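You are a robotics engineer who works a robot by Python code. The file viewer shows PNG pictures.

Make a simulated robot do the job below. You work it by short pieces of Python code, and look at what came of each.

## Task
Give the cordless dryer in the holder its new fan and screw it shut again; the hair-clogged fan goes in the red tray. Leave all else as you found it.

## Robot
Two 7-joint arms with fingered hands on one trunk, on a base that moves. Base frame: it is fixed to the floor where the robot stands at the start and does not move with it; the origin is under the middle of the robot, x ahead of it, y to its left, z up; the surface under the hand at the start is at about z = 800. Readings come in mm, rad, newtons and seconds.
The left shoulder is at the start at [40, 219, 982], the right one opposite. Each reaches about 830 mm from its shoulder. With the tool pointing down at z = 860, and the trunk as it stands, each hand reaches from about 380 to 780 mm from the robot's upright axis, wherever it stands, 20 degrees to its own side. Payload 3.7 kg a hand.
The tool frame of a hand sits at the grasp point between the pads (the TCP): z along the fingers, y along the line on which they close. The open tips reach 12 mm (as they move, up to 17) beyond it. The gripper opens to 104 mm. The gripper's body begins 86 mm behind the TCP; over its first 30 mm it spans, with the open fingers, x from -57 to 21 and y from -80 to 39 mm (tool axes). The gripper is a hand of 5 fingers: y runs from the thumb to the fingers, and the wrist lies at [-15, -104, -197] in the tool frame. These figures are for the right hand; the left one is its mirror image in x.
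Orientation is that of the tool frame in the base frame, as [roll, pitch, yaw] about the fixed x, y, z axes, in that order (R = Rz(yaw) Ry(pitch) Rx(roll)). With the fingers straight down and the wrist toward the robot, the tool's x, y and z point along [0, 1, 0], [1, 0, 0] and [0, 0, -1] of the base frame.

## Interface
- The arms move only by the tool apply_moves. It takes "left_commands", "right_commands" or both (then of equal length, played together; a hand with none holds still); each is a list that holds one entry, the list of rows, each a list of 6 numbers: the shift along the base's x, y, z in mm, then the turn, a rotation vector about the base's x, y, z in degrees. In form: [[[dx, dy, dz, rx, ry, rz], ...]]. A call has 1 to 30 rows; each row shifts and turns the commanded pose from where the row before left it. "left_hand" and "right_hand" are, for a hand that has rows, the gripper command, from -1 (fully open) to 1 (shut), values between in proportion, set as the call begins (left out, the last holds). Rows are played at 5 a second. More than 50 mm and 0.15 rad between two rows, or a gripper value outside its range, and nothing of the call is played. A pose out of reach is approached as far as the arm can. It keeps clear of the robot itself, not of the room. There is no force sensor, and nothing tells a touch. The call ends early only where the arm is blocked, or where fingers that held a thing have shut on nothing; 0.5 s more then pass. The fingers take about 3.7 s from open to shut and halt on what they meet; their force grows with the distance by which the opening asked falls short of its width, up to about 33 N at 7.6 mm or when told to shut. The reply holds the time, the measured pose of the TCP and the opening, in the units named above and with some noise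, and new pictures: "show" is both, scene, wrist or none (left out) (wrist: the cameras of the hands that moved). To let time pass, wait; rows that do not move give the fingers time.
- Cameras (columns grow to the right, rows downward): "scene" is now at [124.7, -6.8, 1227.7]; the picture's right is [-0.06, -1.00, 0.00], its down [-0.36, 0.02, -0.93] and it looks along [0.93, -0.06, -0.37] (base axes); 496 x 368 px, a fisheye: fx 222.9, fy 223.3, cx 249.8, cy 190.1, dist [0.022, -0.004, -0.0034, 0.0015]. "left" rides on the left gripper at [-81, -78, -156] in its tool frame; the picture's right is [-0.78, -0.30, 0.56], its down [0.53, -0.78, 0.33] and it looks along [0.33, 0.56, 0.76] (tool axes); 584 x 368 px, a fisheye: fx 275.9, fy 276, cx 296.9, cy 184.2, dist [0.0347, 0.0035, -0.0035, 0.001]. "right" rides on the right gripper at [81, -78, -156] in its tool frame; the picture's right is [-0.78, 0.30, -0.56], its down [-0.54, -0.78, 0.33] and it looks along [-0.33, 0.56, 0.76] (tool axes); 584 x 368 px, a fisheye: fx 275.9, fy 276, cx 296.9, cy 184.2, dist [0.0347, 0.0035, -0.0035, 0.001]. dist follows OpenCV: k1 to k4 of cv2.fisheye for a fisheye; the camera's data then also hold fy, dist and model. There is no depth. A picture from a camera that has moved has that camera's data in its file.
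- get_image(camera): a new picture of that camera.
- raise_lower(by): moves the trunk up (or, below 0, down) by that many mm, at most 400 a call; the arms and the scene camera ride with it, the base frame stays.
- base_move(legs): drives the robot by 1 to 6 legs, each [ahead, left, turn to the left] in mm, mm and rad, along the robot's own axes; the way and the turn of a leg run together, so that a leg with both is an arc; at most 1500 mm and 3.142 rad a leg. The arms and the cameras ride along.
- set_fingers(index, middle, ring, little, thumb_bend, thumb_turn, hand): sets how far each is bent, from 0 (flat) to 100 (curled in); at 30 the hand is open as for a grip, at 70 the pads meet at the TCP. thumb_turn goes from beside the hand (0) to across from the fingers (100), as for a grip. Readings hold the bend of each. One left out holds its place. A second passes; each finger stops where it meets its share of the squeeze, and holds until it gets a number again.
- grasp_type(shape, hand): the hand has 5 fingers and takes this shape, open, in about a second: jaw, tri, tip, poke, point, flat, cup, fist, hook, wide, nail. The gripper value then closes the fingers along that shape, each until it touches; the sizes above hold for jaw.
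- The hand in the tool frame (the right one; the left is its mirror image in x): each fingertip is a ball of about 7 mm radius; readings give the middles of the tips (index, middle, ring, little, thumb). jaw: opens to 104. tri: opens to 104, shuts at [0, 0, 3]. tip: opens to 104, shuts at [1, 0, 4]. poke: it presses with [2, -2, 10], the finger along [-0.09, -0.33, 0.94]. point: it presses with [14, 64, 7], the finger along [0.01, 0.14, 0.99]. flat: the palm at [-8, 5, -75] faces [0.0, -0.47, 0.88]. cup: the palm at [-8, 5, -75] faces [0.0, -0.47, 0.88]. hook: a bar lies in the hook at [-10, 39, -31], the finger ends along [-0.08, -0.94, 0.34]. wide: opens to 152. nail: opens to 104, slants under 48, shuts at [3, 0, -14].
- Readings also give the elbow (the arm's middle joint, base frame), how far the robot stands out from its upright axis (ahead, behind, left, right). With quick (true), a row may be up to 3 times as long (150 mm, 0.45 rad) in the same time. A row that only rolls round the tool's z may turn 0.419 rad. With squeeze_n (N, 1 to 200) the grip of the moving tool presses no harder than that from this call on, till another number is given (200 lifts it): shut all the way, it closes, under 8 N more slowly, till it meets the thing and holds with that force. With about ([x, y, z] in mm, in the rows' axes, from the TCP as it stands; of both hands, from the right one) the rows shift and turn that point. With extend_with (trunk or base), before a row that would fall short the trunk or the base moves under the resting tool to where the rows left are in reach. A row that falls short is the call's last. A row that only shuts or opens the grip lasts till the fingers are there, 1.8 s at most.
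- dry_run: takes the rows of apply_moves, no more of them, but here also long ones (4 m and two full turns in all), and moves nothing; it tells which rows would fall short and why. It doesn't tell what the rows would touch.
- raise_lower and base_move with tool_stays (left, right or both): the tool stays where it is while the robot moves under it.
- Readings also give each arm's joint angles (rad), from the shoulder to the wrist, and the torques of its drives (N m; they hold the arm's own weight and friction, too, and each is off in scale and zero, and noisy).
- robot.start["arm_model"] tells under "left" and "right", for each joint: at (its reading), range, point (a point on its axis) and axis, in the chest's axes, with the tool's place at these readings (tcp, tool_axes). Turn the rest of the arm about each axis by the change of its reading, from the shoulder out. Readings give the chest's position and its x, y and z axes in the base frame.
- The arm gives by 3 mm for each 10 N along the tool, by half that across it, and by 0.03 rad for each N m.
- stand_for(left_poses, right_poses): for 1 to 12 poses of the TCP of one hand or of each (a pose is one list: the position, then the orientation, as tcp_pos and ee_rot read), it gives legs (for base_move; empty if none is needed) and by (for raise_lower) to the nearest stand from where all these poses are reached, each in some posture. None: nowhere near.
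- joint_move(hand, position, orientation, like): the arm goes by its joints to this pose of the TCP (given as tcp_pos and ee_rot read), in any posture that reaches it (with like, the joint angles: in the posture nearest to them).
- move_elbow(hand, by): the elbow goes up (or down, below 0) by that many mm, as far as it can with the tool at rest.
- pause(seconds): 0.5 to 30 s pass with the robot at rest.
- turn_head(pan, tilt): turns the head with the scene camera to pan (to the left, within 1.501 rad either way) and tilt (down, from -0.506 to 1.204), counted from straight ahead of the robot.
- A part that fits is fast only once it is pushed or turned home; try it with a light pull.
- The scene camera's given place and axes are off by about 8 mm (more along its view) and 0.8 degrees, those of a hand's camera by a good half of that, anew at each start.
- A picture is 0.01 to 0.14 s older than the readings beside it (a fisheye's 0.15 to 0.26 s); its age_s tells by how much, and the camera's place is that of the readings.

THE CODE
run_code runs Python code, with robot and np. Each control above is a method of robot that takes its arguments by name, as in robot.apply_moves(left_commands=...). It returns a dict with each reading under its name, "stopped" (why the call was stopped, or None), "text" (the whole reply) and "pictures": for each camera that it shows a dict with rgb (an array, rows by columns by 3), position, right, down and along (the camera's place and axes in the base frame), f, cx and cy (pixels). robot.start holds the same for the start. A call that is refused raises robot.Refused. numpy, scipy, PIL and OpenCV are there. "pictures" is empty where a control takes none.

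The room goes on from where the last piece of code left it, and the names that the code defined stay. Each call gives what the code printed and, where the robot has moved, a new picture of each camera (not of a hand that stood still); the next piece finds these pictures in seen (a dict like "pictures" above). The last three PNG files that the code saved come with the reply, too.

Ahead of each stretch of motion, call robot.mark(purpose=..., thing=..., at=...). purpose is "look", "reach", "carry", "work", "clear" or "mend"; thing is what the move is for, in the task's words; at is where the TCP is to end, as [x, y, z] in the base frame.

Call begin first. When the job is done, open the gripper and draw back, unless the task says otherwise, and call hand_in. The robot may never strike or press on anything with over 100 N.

Request:
begin()

```text
The code runs in /workdir/runs/start0.
time_s: 0.0
left_tcp_pos: [527.0, 191.1, 1163.7]
left_ee_rot: [-3.141, 0.0, 1.572]
left_width: 103.6
left_shape: jaw
left_bend: [30.0, 30.0, 30.0, 30.0, 30.0, 97.0]
left_fingertips: [[-6.1, 58.7, 3.3], [10.6, 58.9, 3.7], [28.7, 60.9, 0.2], [43.5, 57.5, -19.2], [0.0, -60.0, 2.2]]
left_joint angles: [2.032, 0.412, -0.897, 1.121, 1.122, -2.012, 0.55]
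left_joint torques: [16.42, -3.84, 3.12, 0.19, -0.31, 0.71, -0.28]
left_elbow: [299.6, 333.3, 1125.4]
right_tcp_pos: [494.8, -201.4, 1153.5]
right_ee_rot: [-3.14, 0.001, 1.571]
right_width: 103.7
right_shape: jaw
right_bend: [30.0, 30.0, 30.0, 30.0, 30.0, 97.0]
right_fingertips: [[6.4, 57.8, 3.1], [-11.2, 58.3, 3.7], [-28.4, 59.3, 0.4], [-43.2, 56.8, -19.0], [-0.5, -58.9, 1.7]]
right_joint angles: [2.086, 0.552, -1.042, 1.314, -1.813, 1.979, -2.461]
right_joint torques: [12.59, -1.43, 4.36, -0.89, -0.48, -0.6, -0.1]
right_elbow: [276.9, -370.6, 1127.8]
trunk travel left (down, up): [-219.0, 253.0]
robot x, y, heading: [3.4, -4.5, 0.003]
stands out: [603.0, 430.0, 410.0, 450.0]
chest position: [2.7, -1.1, 981.1]
chest axes: [[1.0, 0.0, -0.0018], [0.0, 1.0, 0.0001], [0.0018, -0.0001, 1.0]]
head pan, tilt: [-0.065, 0.372]
at 0 s; pictures: scene, right, left
```

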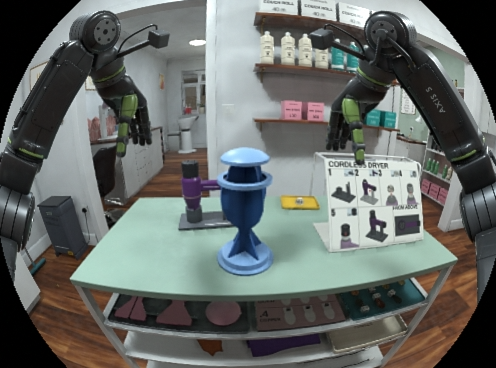

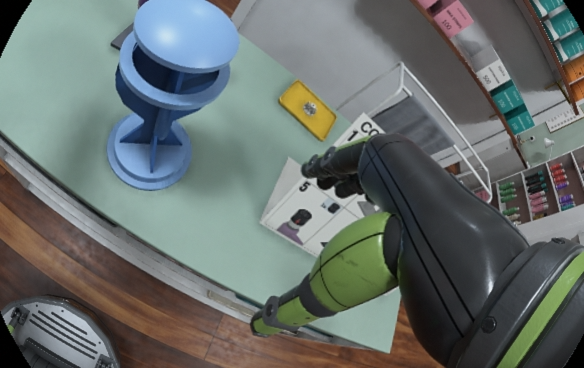

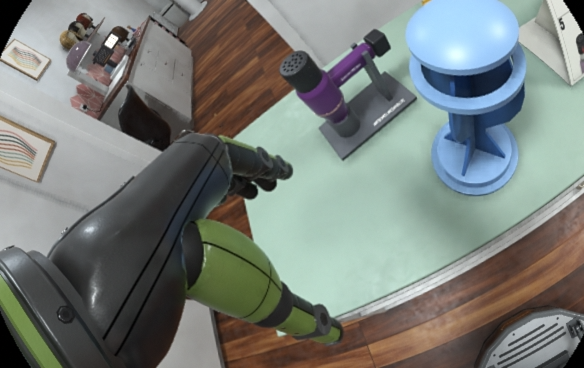

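```python
import numpy as np, cv2
from PIL import Image
print(robot.start.keys())
print(robot.start['pictures'].keys())
for k,v in robot.start['pictures'].items():
    print(k,{a:(b if a!='rgb' else b.shape) for a,b in v.items()})
print(robot.start['arm_model'])
def save(p,name,box=None,s=3):
    im=p['rgb'] if isinstance(p,dict) else p
    if box: im=im[box[1]:box[3],box[0]:box[2]]
    im=cv2.resize(im,None,fx=s,fy=s,interpolation=cv2.INTER_CUBIC)
    Image.fromarray(im).save(name)
P=robot.start['pictures']
save(P['scene'],'a.png',(150,130,440,290),5)
save(P['scene'],'b.png',(310,145,430,260),9)
save(P['left'],'c.png',(260,0,450,170),6)
```

```text
dict_keys(['stopped', 'text', 'time_s', 'left_tcp_pos', 'left_ee_rot', 'left_width', 'left_shape', 'left_bend', 'left_fingertips', 'left_joint angles', 'left_joint torques', 'left_elbow', 'right_tcp_pos', 'right_ee_rot', 'right_width', 'right_shape', 'right_bend', 'right_fingertips', 'right_joint angles', 'right_joint torques', 'right_elbow', 'trunk travel left (down, up)', 'robot x, y, heading', 'stands out', 'chest position', 'chest axes', 'head pan, tilt', 'pictures', 'arm_model'])
dict_keys(['scene', 'right', 'left'])
scene {'position': array([ 124.7,   -6.8, 1227.7]), 'right': array([-0.0644, -0.9979,  0.    ]), 'down': array([-0.3648,  0.0236, -0.9308]), 'along': array([ 0.9288, -0.0599, -0.3656]), 'f': 222.9, 'cx': 249.8, 'cy': 190.1, 'fy': 223.3, 'dist': array([ 0.022 , -0.004 , -0.0034,  0.0015]), 'model': 'fisheye', 'age_s': 0.168, 'rgb': (368, 496, 3)}
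right {'position': array([ 418.4, -120.7, 1309.1]), 'right': array([ 0.2965, -0.7762,  0.5565]), 'down': array([-0.7763, -0.5353, -0.3329]), 'along': array([ 0.5563, -0.3333, -0.7612]), 'f': 275.9, 'cx': 296.9, 'cy': 184.2, 'fy': 276.0, 'dist': array([ 0.0347,  0.0035, -0.0035,  0.001 ]), 'model': 'fisheye', 'age_s': 0.213, 'rgb': (368, 584, 3)}
left {'position': array([ 450.2,  111.1, 1320.6]), 'right': array([-0.2972, -0.7765, -0.5555]), 'down': array([-0.7775,  0.5346, -0.3313]), 'along': array([ 0.5542,  0.3334, -0.7627]), 'f': 275.9, 'cx': 296.9, 'cy': 184.2, 'fy': 276.0, 'dist': array([ 0.0347,  0.0035, -0.0035,  0.001 ]), 'model': 'fisheye', 'age_s': 0.224, 'rgb': (368, 584, 3)}
{'left': {'at': [2.03244, 0.41155, -0.89797, 1.12137, 1.12172, -2.01184, 0.54908], 'range': [[-1.15192, 2.96706], [-0.40143, 2.56563], [-2.56563, 2.56563], [0.03491, 2.51327], [-2.86234, 2.86234], [-2.00713, 2.00713], [-3.00197, 3.00197]], 'point': [[38.2, 150.8, 0.6], [38.2, 219.3, 0.6], [116.3, 257.4, 39.6], [298.3, 331.9, 144.5], [346.6, 301.1, 221.4], [417.7, 207.2, 381.9], [450.9, 207.2, 338.0]], 'axis': [[0.0, -1.0, 0.0001], [-0.447, 0.0001, 0.8945], [-0.8198, -0.4001, -0.4096], [0.5726, -0.5713, -0.588], [-0.3573, 0.4716, -0.8062], [-0.4162, -0.8531, -0.3146], [-0.6036, 0.0004, 0.7973]], 'slides': [False, False, False, False, False, False, False], 'tcp': [522.6, 192.1, 184.9], 'tool_axes': [[0.0, 1.0, -0.0005], [1.0, 0.0, 0.0022], [0.0022, -0.0005, -1.0]]}, 'right': {'at': [2.08549, 0.55222, -1.04231, 1.31336, -1.81322, 1.9792, -2.46126], 'range': [[-1.15192, 2.96706], [-0.40143, 2.56563], [-2.56563, 2.56563], [0.03491, 2.51327], [-2.86234, 2.86234], [-2.00713, 2.00713], [-3.00197, 3.00197]], 'point': [[38.2, -150.5, 0.7], [38.2, -219.0, 0.7], [108.7, -268.9, 40.7], [276.0, -370.7,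 147.3], [320.4, -330.4, 222.1], [385.8, -215.4, 370.9], [419.0, -215.4, 327.0]], 'axis': [[0.0, -1.0, 0.0001], [0.4938, -0.0001, -0.8696], [0.7404, -0.5245, 0.4205], [-0.6564, -0.4292, 0.6204], [0.3286, 0.5776, 0.7473], [-0.5016, 0.7771, -0.38], [0.6039, 0.0, -0.7971]], 'slides': [False, False, False, False, False, False, False], 'tcp': [490.7, -200.4, 173.9], 'tool_axes': [[-0.0003, 1.0, -0.0002], [1.0, 0.0003, 0.0026], [0.0026, -0.0002, -1.0]]}}
at 0 s; pictures: a.png, b.png, c.png
```

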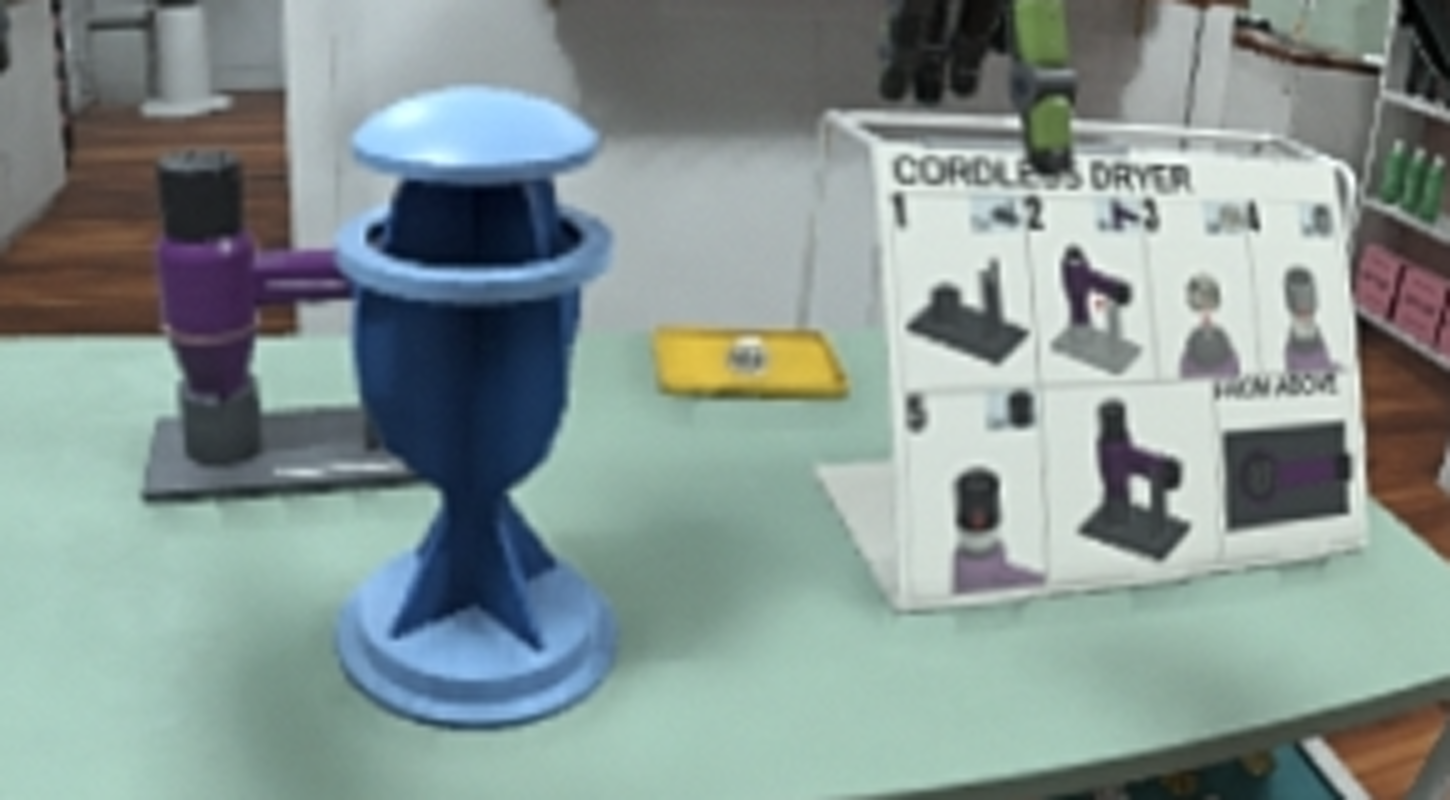

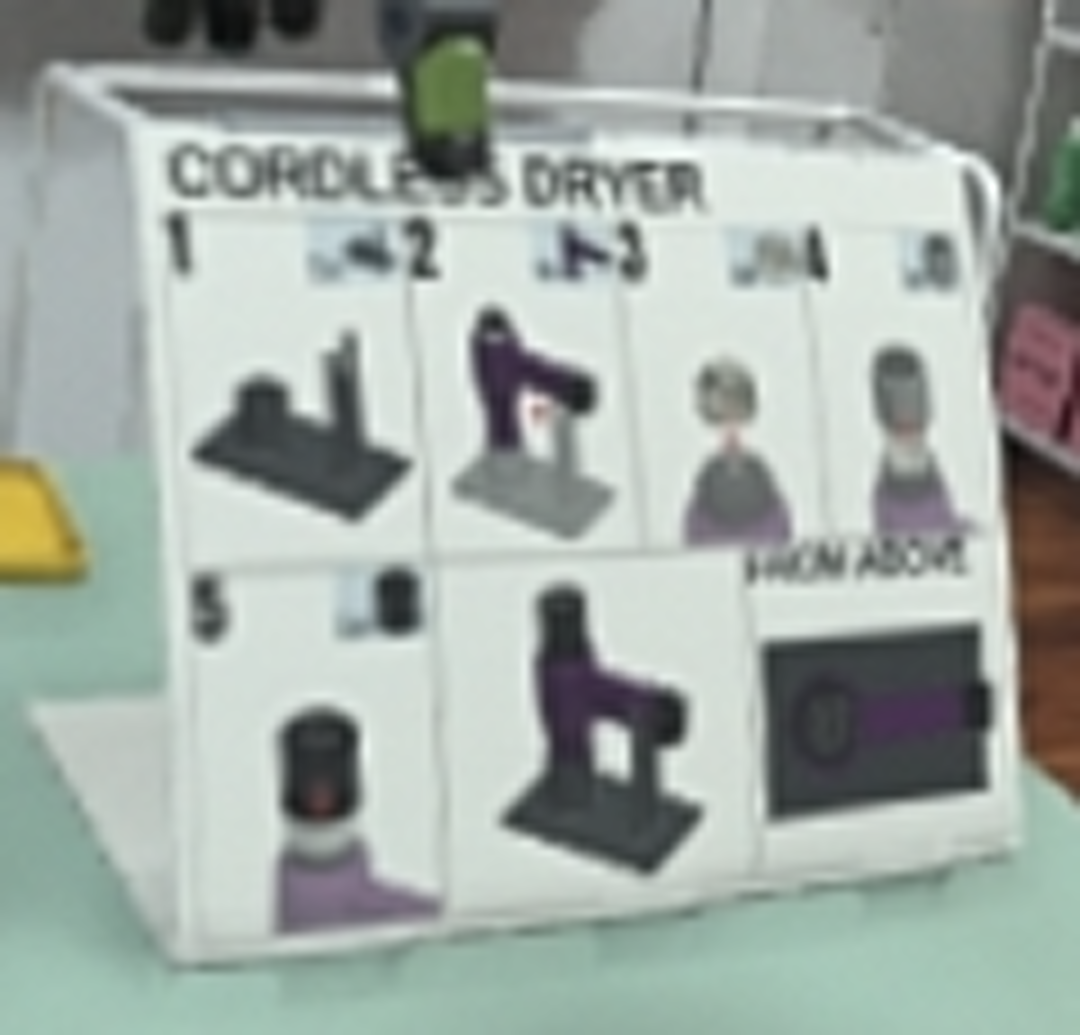

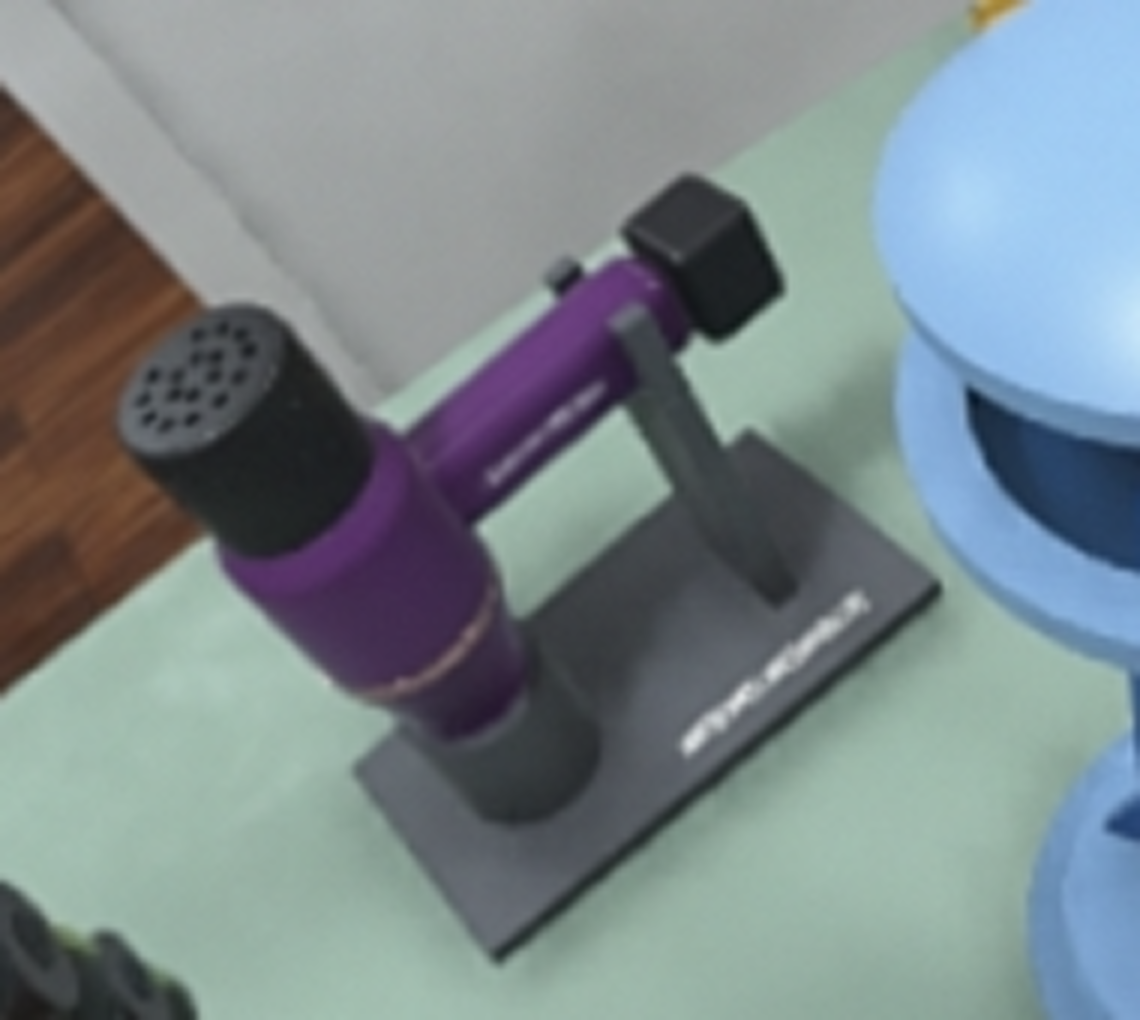

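```python
def grab(cam,n=6):
    ims=[]
    for i in range(n):
        r=robot.get_image(camera=cam)
        p=r['pictures'][cam]; ims.append(p['rgb'].astype(np.float32))
    q=dict(p); q['rgb']=np.clip(np.mean(ims,0),0,255).astype(np.uint8); return q
S0=grab('scene');R0=grab('right');L0=grab('left')
save(S0,'a.png',None,3);save(R0,'b.png',None,3);save(L0,'c.png',None,3)
```

```text
at 0 s; pictures: a.png, b.png, c.png
```

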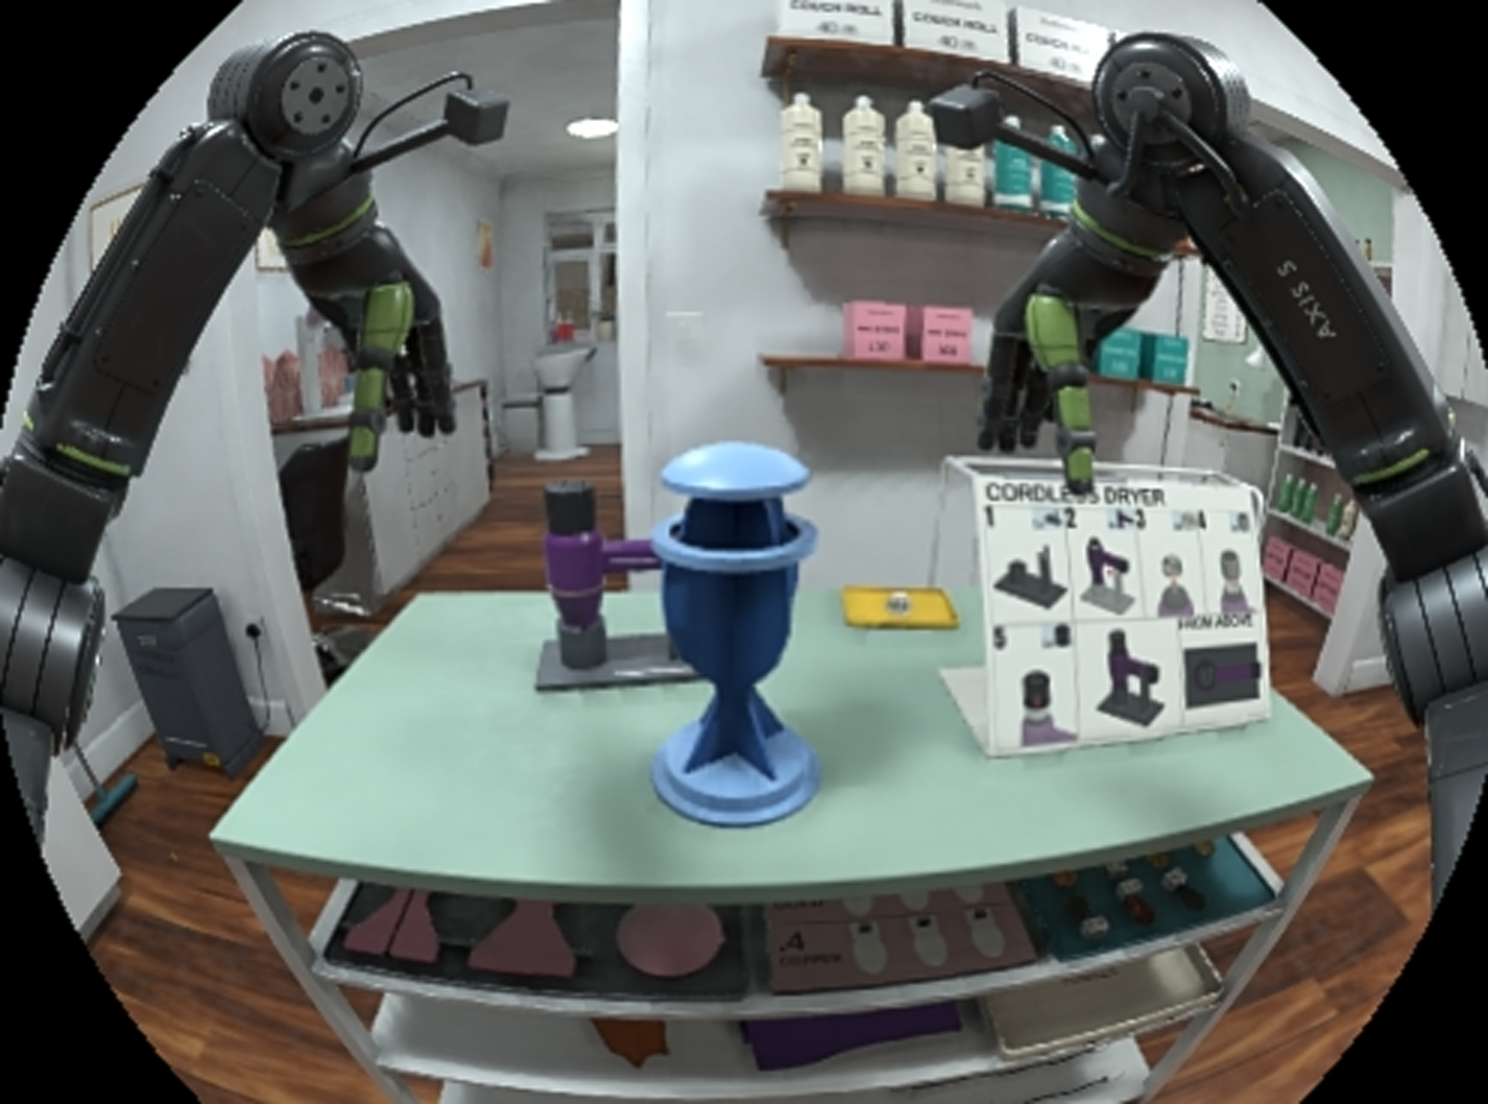

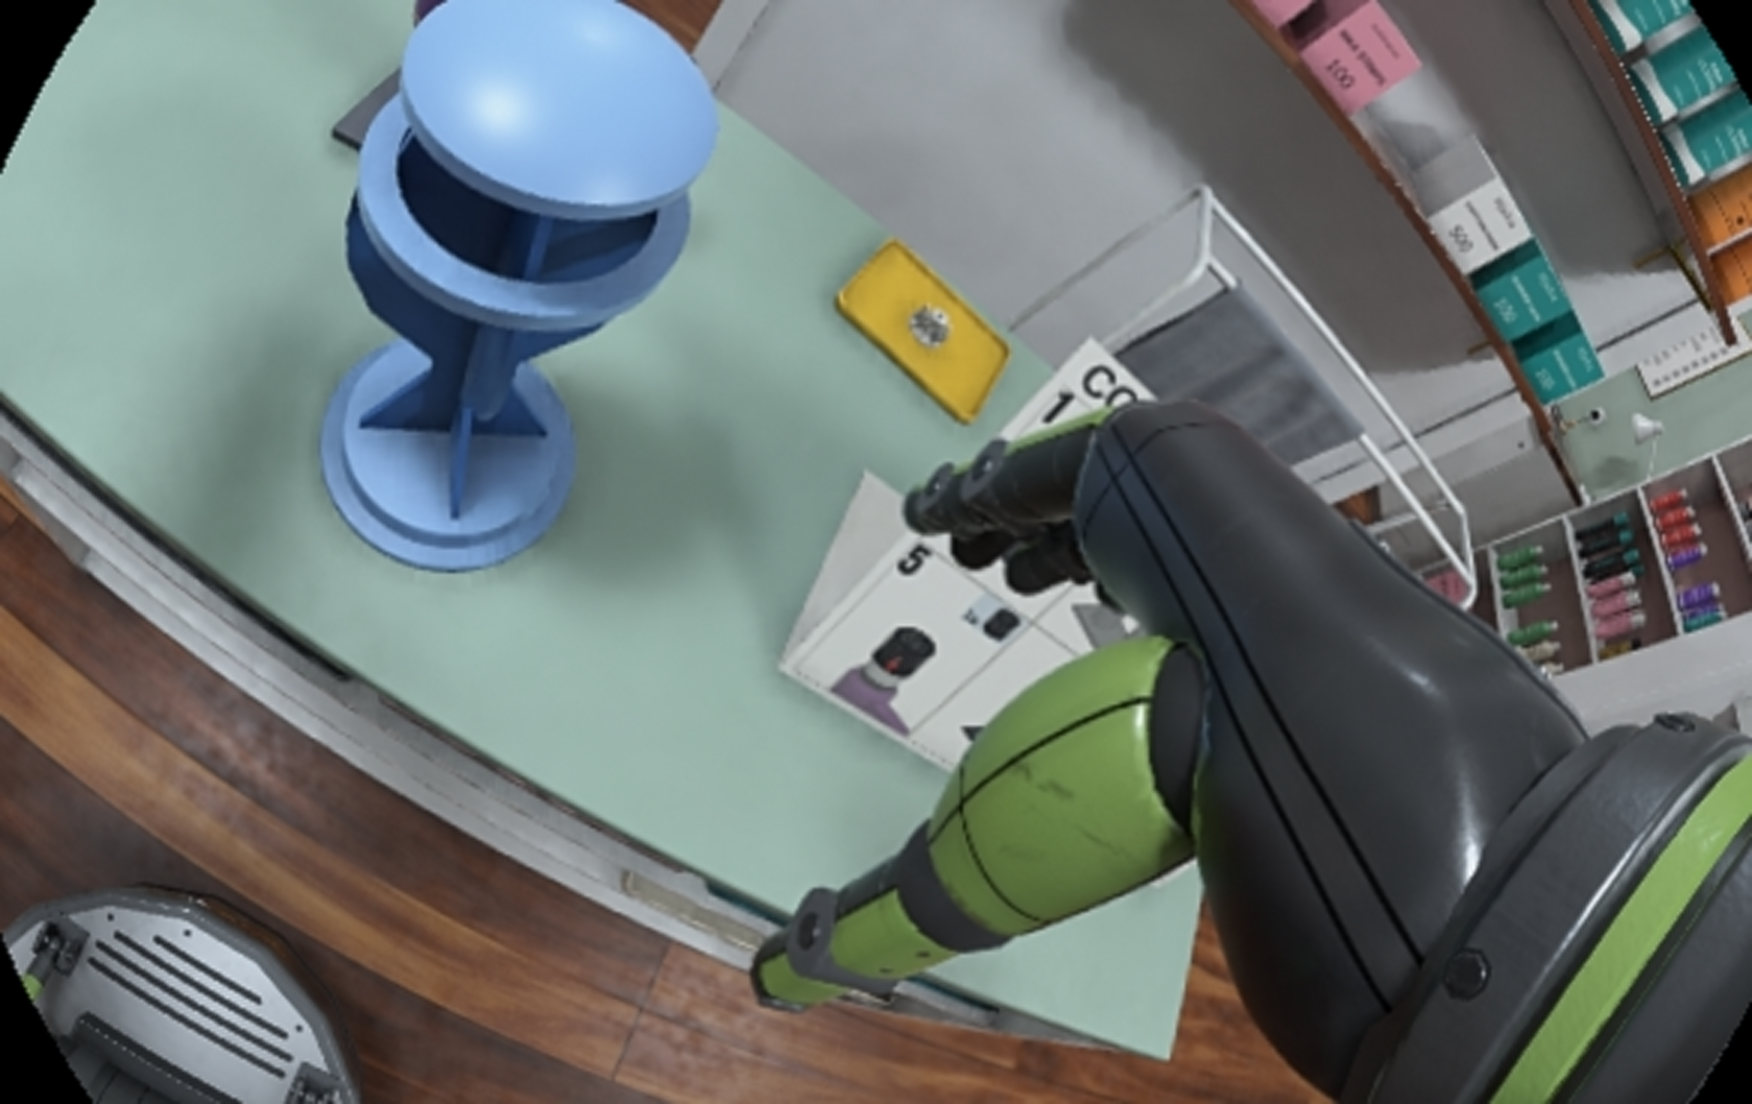

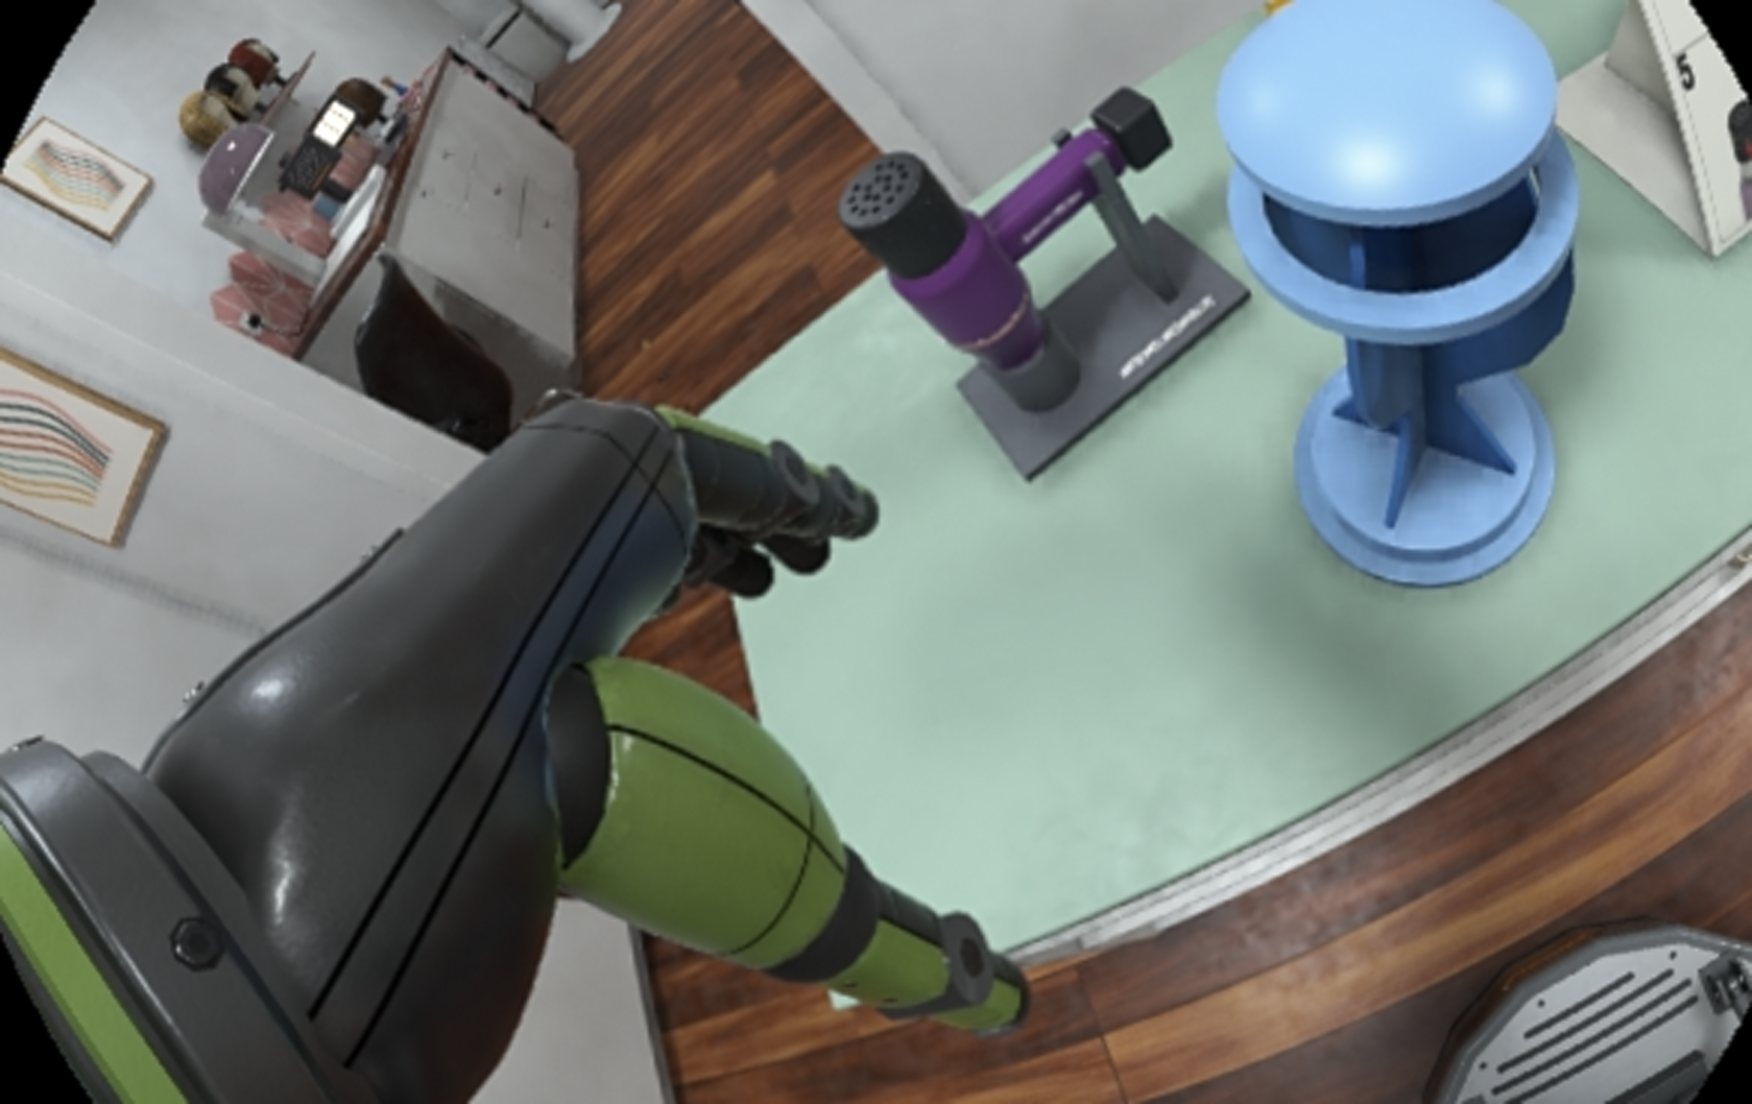

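```python
def ray(p,u,v):
    K=np.array([[p['f'],0,p['cx']],[0,p['fy'],p['cy']],[0,0,1]])
    x=(u-p['cx'])/p['f'];y=(v-p['cy'])/p['fy'];td=np.hypot(x,y);k=p['dist'];t=td
    for i in range(20):
        f=t*(1+k[0]*t**2+k[1]*t**4+k[2]*t**6+k[3]*t**8)-td
        df=1+3*k[0]*t**2+5*k[1]*t**4+7*k[2]*t**6+9*k[3]*t**8
        t-=f/df
    s=np.sin(t)/max(td,1e-9)
    d=np.array(p['right'])*x*s+np.array(p['down'])*y*s+np.array(p['along'])*np.cos(t)
    return np.array(p['position'],float),d/np.linalg.norm(d)
def proj(p,X):
    X=np.atleast_2d(np.array(X,float))-p['position']
    x=X@p['right'];y=X@p['down'];z=X@p['along'];r=np.hypot(x,y);t=np.arctan2(r,z);k=p['dist']
    td=t*(1+k[0]*t**2+k[1]*t**4+k[2]*t**6+k[3]*t**8)
    return np.stack([p['cx']+p['f']*td*x/np.maximum(r,1e-9),p['cy']+p['fy']*td*y/np.maximum(r,1e-9)],1)
def onz(p,u,v,z):
    o,d=ray(p,u,v);return o+d*(z-o[2])/d[2]
def tri(*obs):
    A=np.zeros((3,3));b=np.zeros(3);rs=[]
    for p,u,v in obs:
        o,d=ray(p,u,v);M=np.eye(3)-np.outer(d,d);A+=M;b+=M@o;rs.append((o,M))
    X=np.linalg.solve(A,b);return X.round(1),[round(float(np.linalg.norm(M@(X-o))),1) for o,M in rs]
np.set_printoptions(suppress=True,precision=3,linewidth=150)
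def c3(u,v,s=3,x0=0,y0=0): return ((u+0.5)/s-0.5+x0,(v+0.5)/s-0.5+y0)
print('cap top',tri((S0,*c3(570,486)),(L0,*c3(882,188))))
print('base corner FL',tri((S0,*c3(536,686)),(L0,*c3(1030,475))))
print('fan',tri((S0,*c3(898,603)),(R0,*c3(929,326))))
print('card corner',tri((S0,*c3(990,756)),(R0,*c3(781,668)),(L0,*c3(1716,257))))
print('card back corner',tri((S0,*c3(940,671)),(R0,*c3(867,471))))
print('table FR',tri((S0,*c3(1372,776)),(R0,*c3(1170,1059))))
print('table FL',tri((S0,*c3(211,836)),(L0,*c3(834,1007))))
print('wig top',tri((S0,*c3(735,478)),(R0,*c3(560,105)),(L0,*c3(1386,105))))
for n,(u,v) in dict(FL=(211,836),FR=(1372,776),BL=(416,593),Bm=(830,590),Fm=(740,884),cardR=(1270,720),cardL=(990,756),wigF=(737,825),wigL=(653,775),wigR=(821,775),yFL=(845,628),yFR=(959,628),yBL=(843,590),yBR=(945,590)).items():
    print(n,onz(S0,*c3(u,v),800))
print('card top L',tri((S0,*c3(972,476)),(R0,*c3(1092,338))))
```

```text
cap top (array([ 874.8,  154.1, 1044.1]), [0.5, 0.5])
base corner FL (array([798.7, 203.5, 823.1]), [1.4, 1.4])
fan (array([1022.3, -288.8,  817.2]), [0.8, 0.8])
card corner (array([ 638.5, -289. ,  819. ]), [3.9, 5.7, 5.0])
card back corner (array([ 846.5, -298.9,  798.2]), [2.4, 2.4])
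table FR (array([ 496.1, -786.7,  798.1]), [2.7, 2.7])
table FL (array([511.4, 503.5, 810.6]), [3.6, 3.6])
wig top (array([ 647.9,  -28.2, 1102.5]), [0.2, 1.0, 0.9])
FL [520.844 511.296 800.   ]
FR [ 493.85  -778.154  800.   ]
BL [1145.699  511.847  800.   ]
Bm [1119.271 -201.792  800.   ]
Fm [508.588 -22.937 800.   ]
cardR [ 643.721 -713.981  800.   ]
cardL [ 657.122 -297.638  800.   ]
wigF [581.888 -24.027 800.   ]
wigL [659.083  56.966 800.   ]
wigR [ 649.223 -111.673  800.   ]
yFL [ 978.523 -199.254  800.   ]
yFR [ 962.887 -370.035  800.   ]
yBL [1117.76  -223.288  800.   ]
yBR [1104.918 -396.681  800.   ]
card top L (array([ 801.1, -294.7, 1067.5]), [0.5, 0.5])
at 0 s; pictures: none, as the robot has not moved
```

```python
robot.mark(purpose="look",thing="red tray",at=[527,191,1164])
r=robot.turn_head(pan=1.2,tilt=0.5)
S1=grab('scene',4);save(S1,'a.png',None,3)
```

```text
at 2 s; pictures: scene, a.png
```

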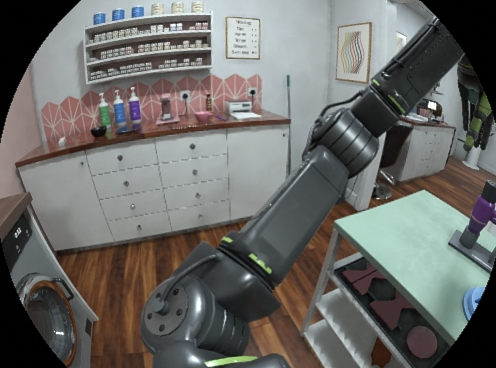

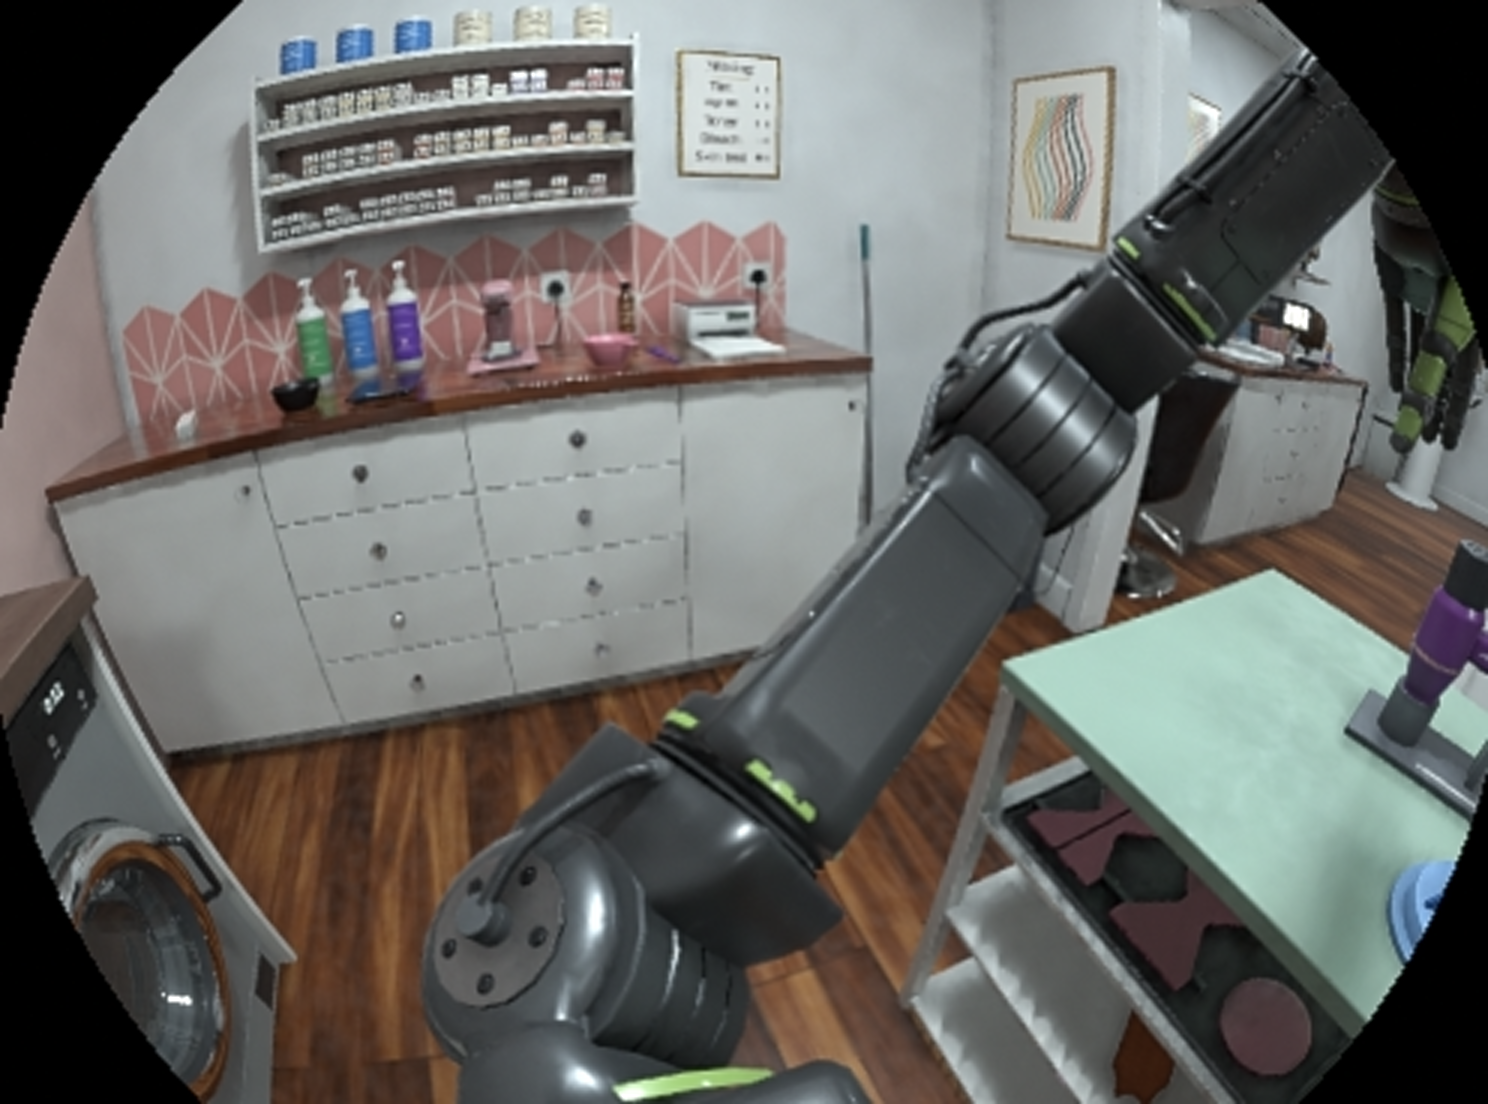

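```python
r=robot.turn_head(pan=-1.0,tilt=0.5)
S2=grab('scene',4);save(S2,'a.png',None,3)
```

```text
at 4 s; pictures: scene, a.png
```

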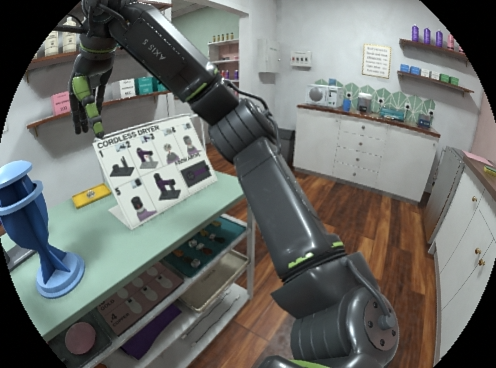

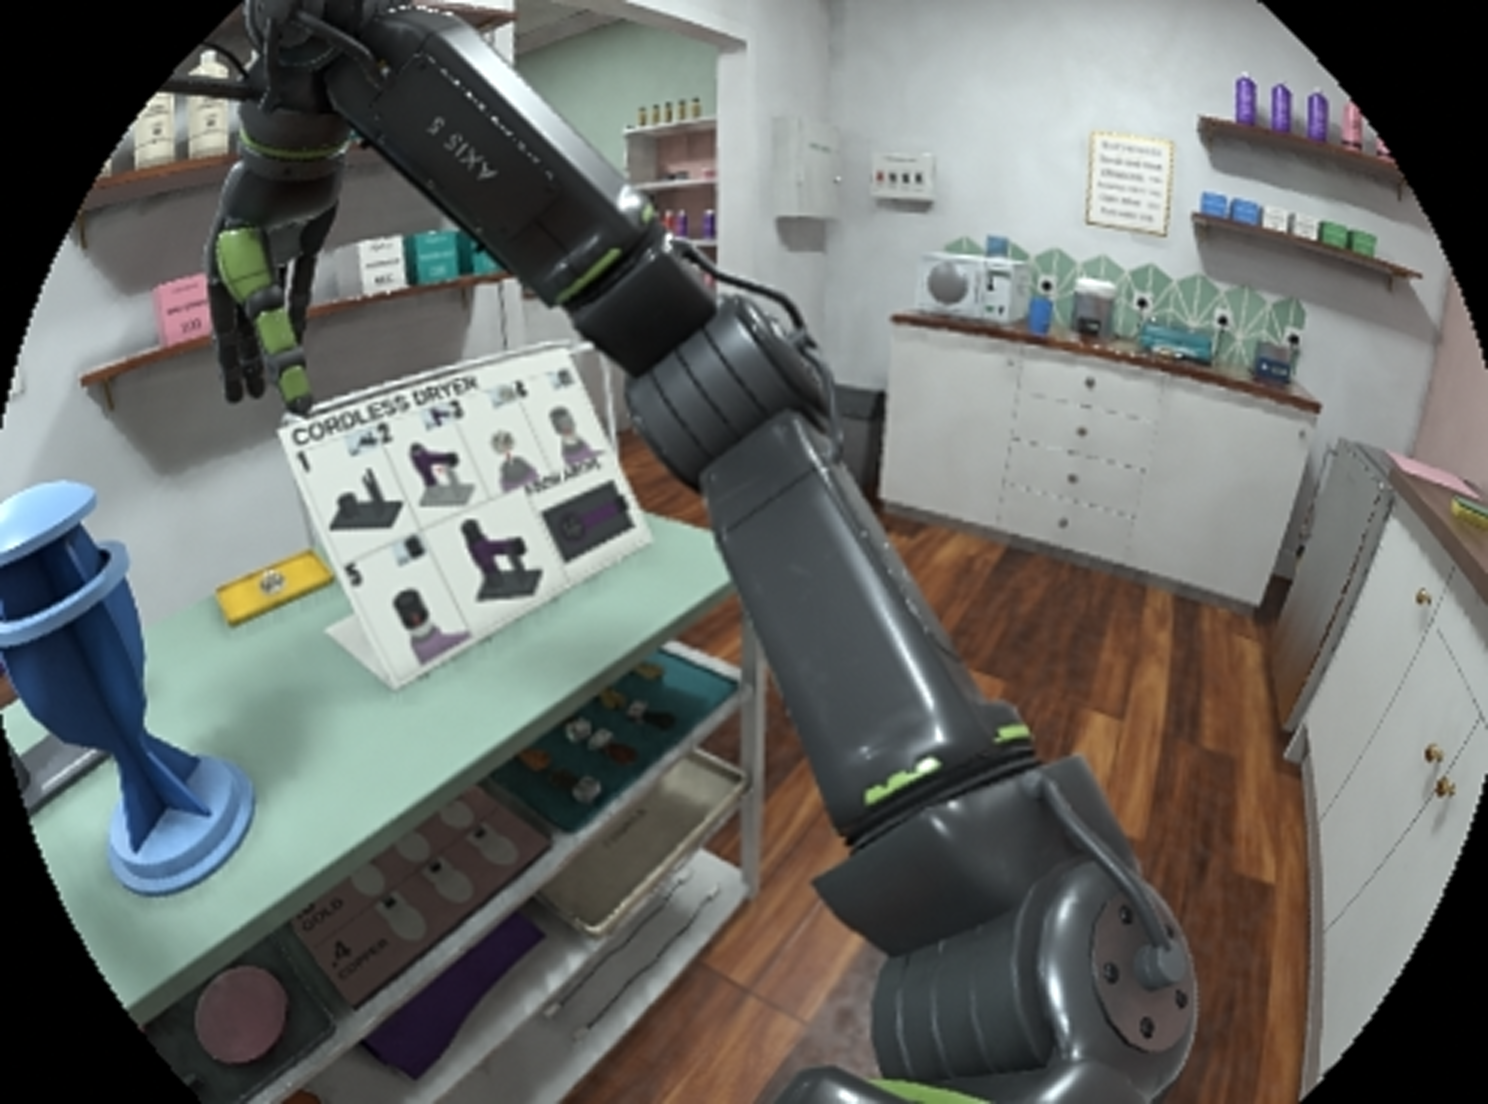

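```python
def ortho(p,z,xr,yr,res=1.5,grid=100):
    xs=np.arange(xr[1],xr[0],-res);ys=np.arange(yr[1],yr[0],-res)
    X,Y=np.meshgrid(xs,ys,indexing='ij')
    uv=proj(p,np.stack([X.ravel(),Y.ravel(),np.full(X.size,z)],1)).astype(np.float32)
    im=cv2.remap(p['rgb'],uv[:,0].reshape(X.shape),uv[:,1].reshape(X.shape),cv2.INTER_CUBIC)
    im=np.ascontiguousarray(im)
    if grid:
        ov=im.copy()
        for x in np.arange(np.ceil(xr[0]/grid)*grid,xr[1],grid):
            i=int(round((xr[1]-x)/res));cv2.line(ov,(0,i),(im.shape[1],i),(255,0,0),1);cv2.putText(im,str(int(x)),(2,i-2),0,0.4,(255,255,0),1);cv2.putText(ov,str(int(x)),(2,i-2),0,0.4,(255,255,0),1)
        for y in np.arange(np.ceil(yr[0]/grid)*grid,yr[1],grid):
            j=int(round((yr[1]-y)/res));cv2.line(ov,(j,0),(j,im.shape[0]),(255,0,0),1);cv2.putText(im,str(int(y)),(j+2,12),0,0.4,(255,255,0),1);cv2.putText(ov,str(int(y)),(j+2,12),0,0.4,(255,255,0),1)
        im=(im*0.7+ov*0.3).astype(np.uint8)
    return im
Image.fromarray(np.vstack([ortho(p,800,(450,1250),(-850,600),1.5) for p in (S0,R0,L0)])).save('a.png')
Image.fromarray(np.vstack([np.hstack([ortho(p,0,(-1200,2600),(-2400,2400),6,500) for p in pp]) for pp in ((S0,R0),(L0,S2))])).save('b.png')
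Image.fromarray(ortho(S1,0,(-1200,2600),(-2400,2400),5,500)).save('c.png')
print('rack top corner',tri((S0,*c3(947,459)),(R0,*c3(1205,186))))
```

```text
rack top corner (array([1513. , -530. ,  937.2]), [2.4, 2.4])
at 4 s; pictures: a.png, b.png, c.png
```

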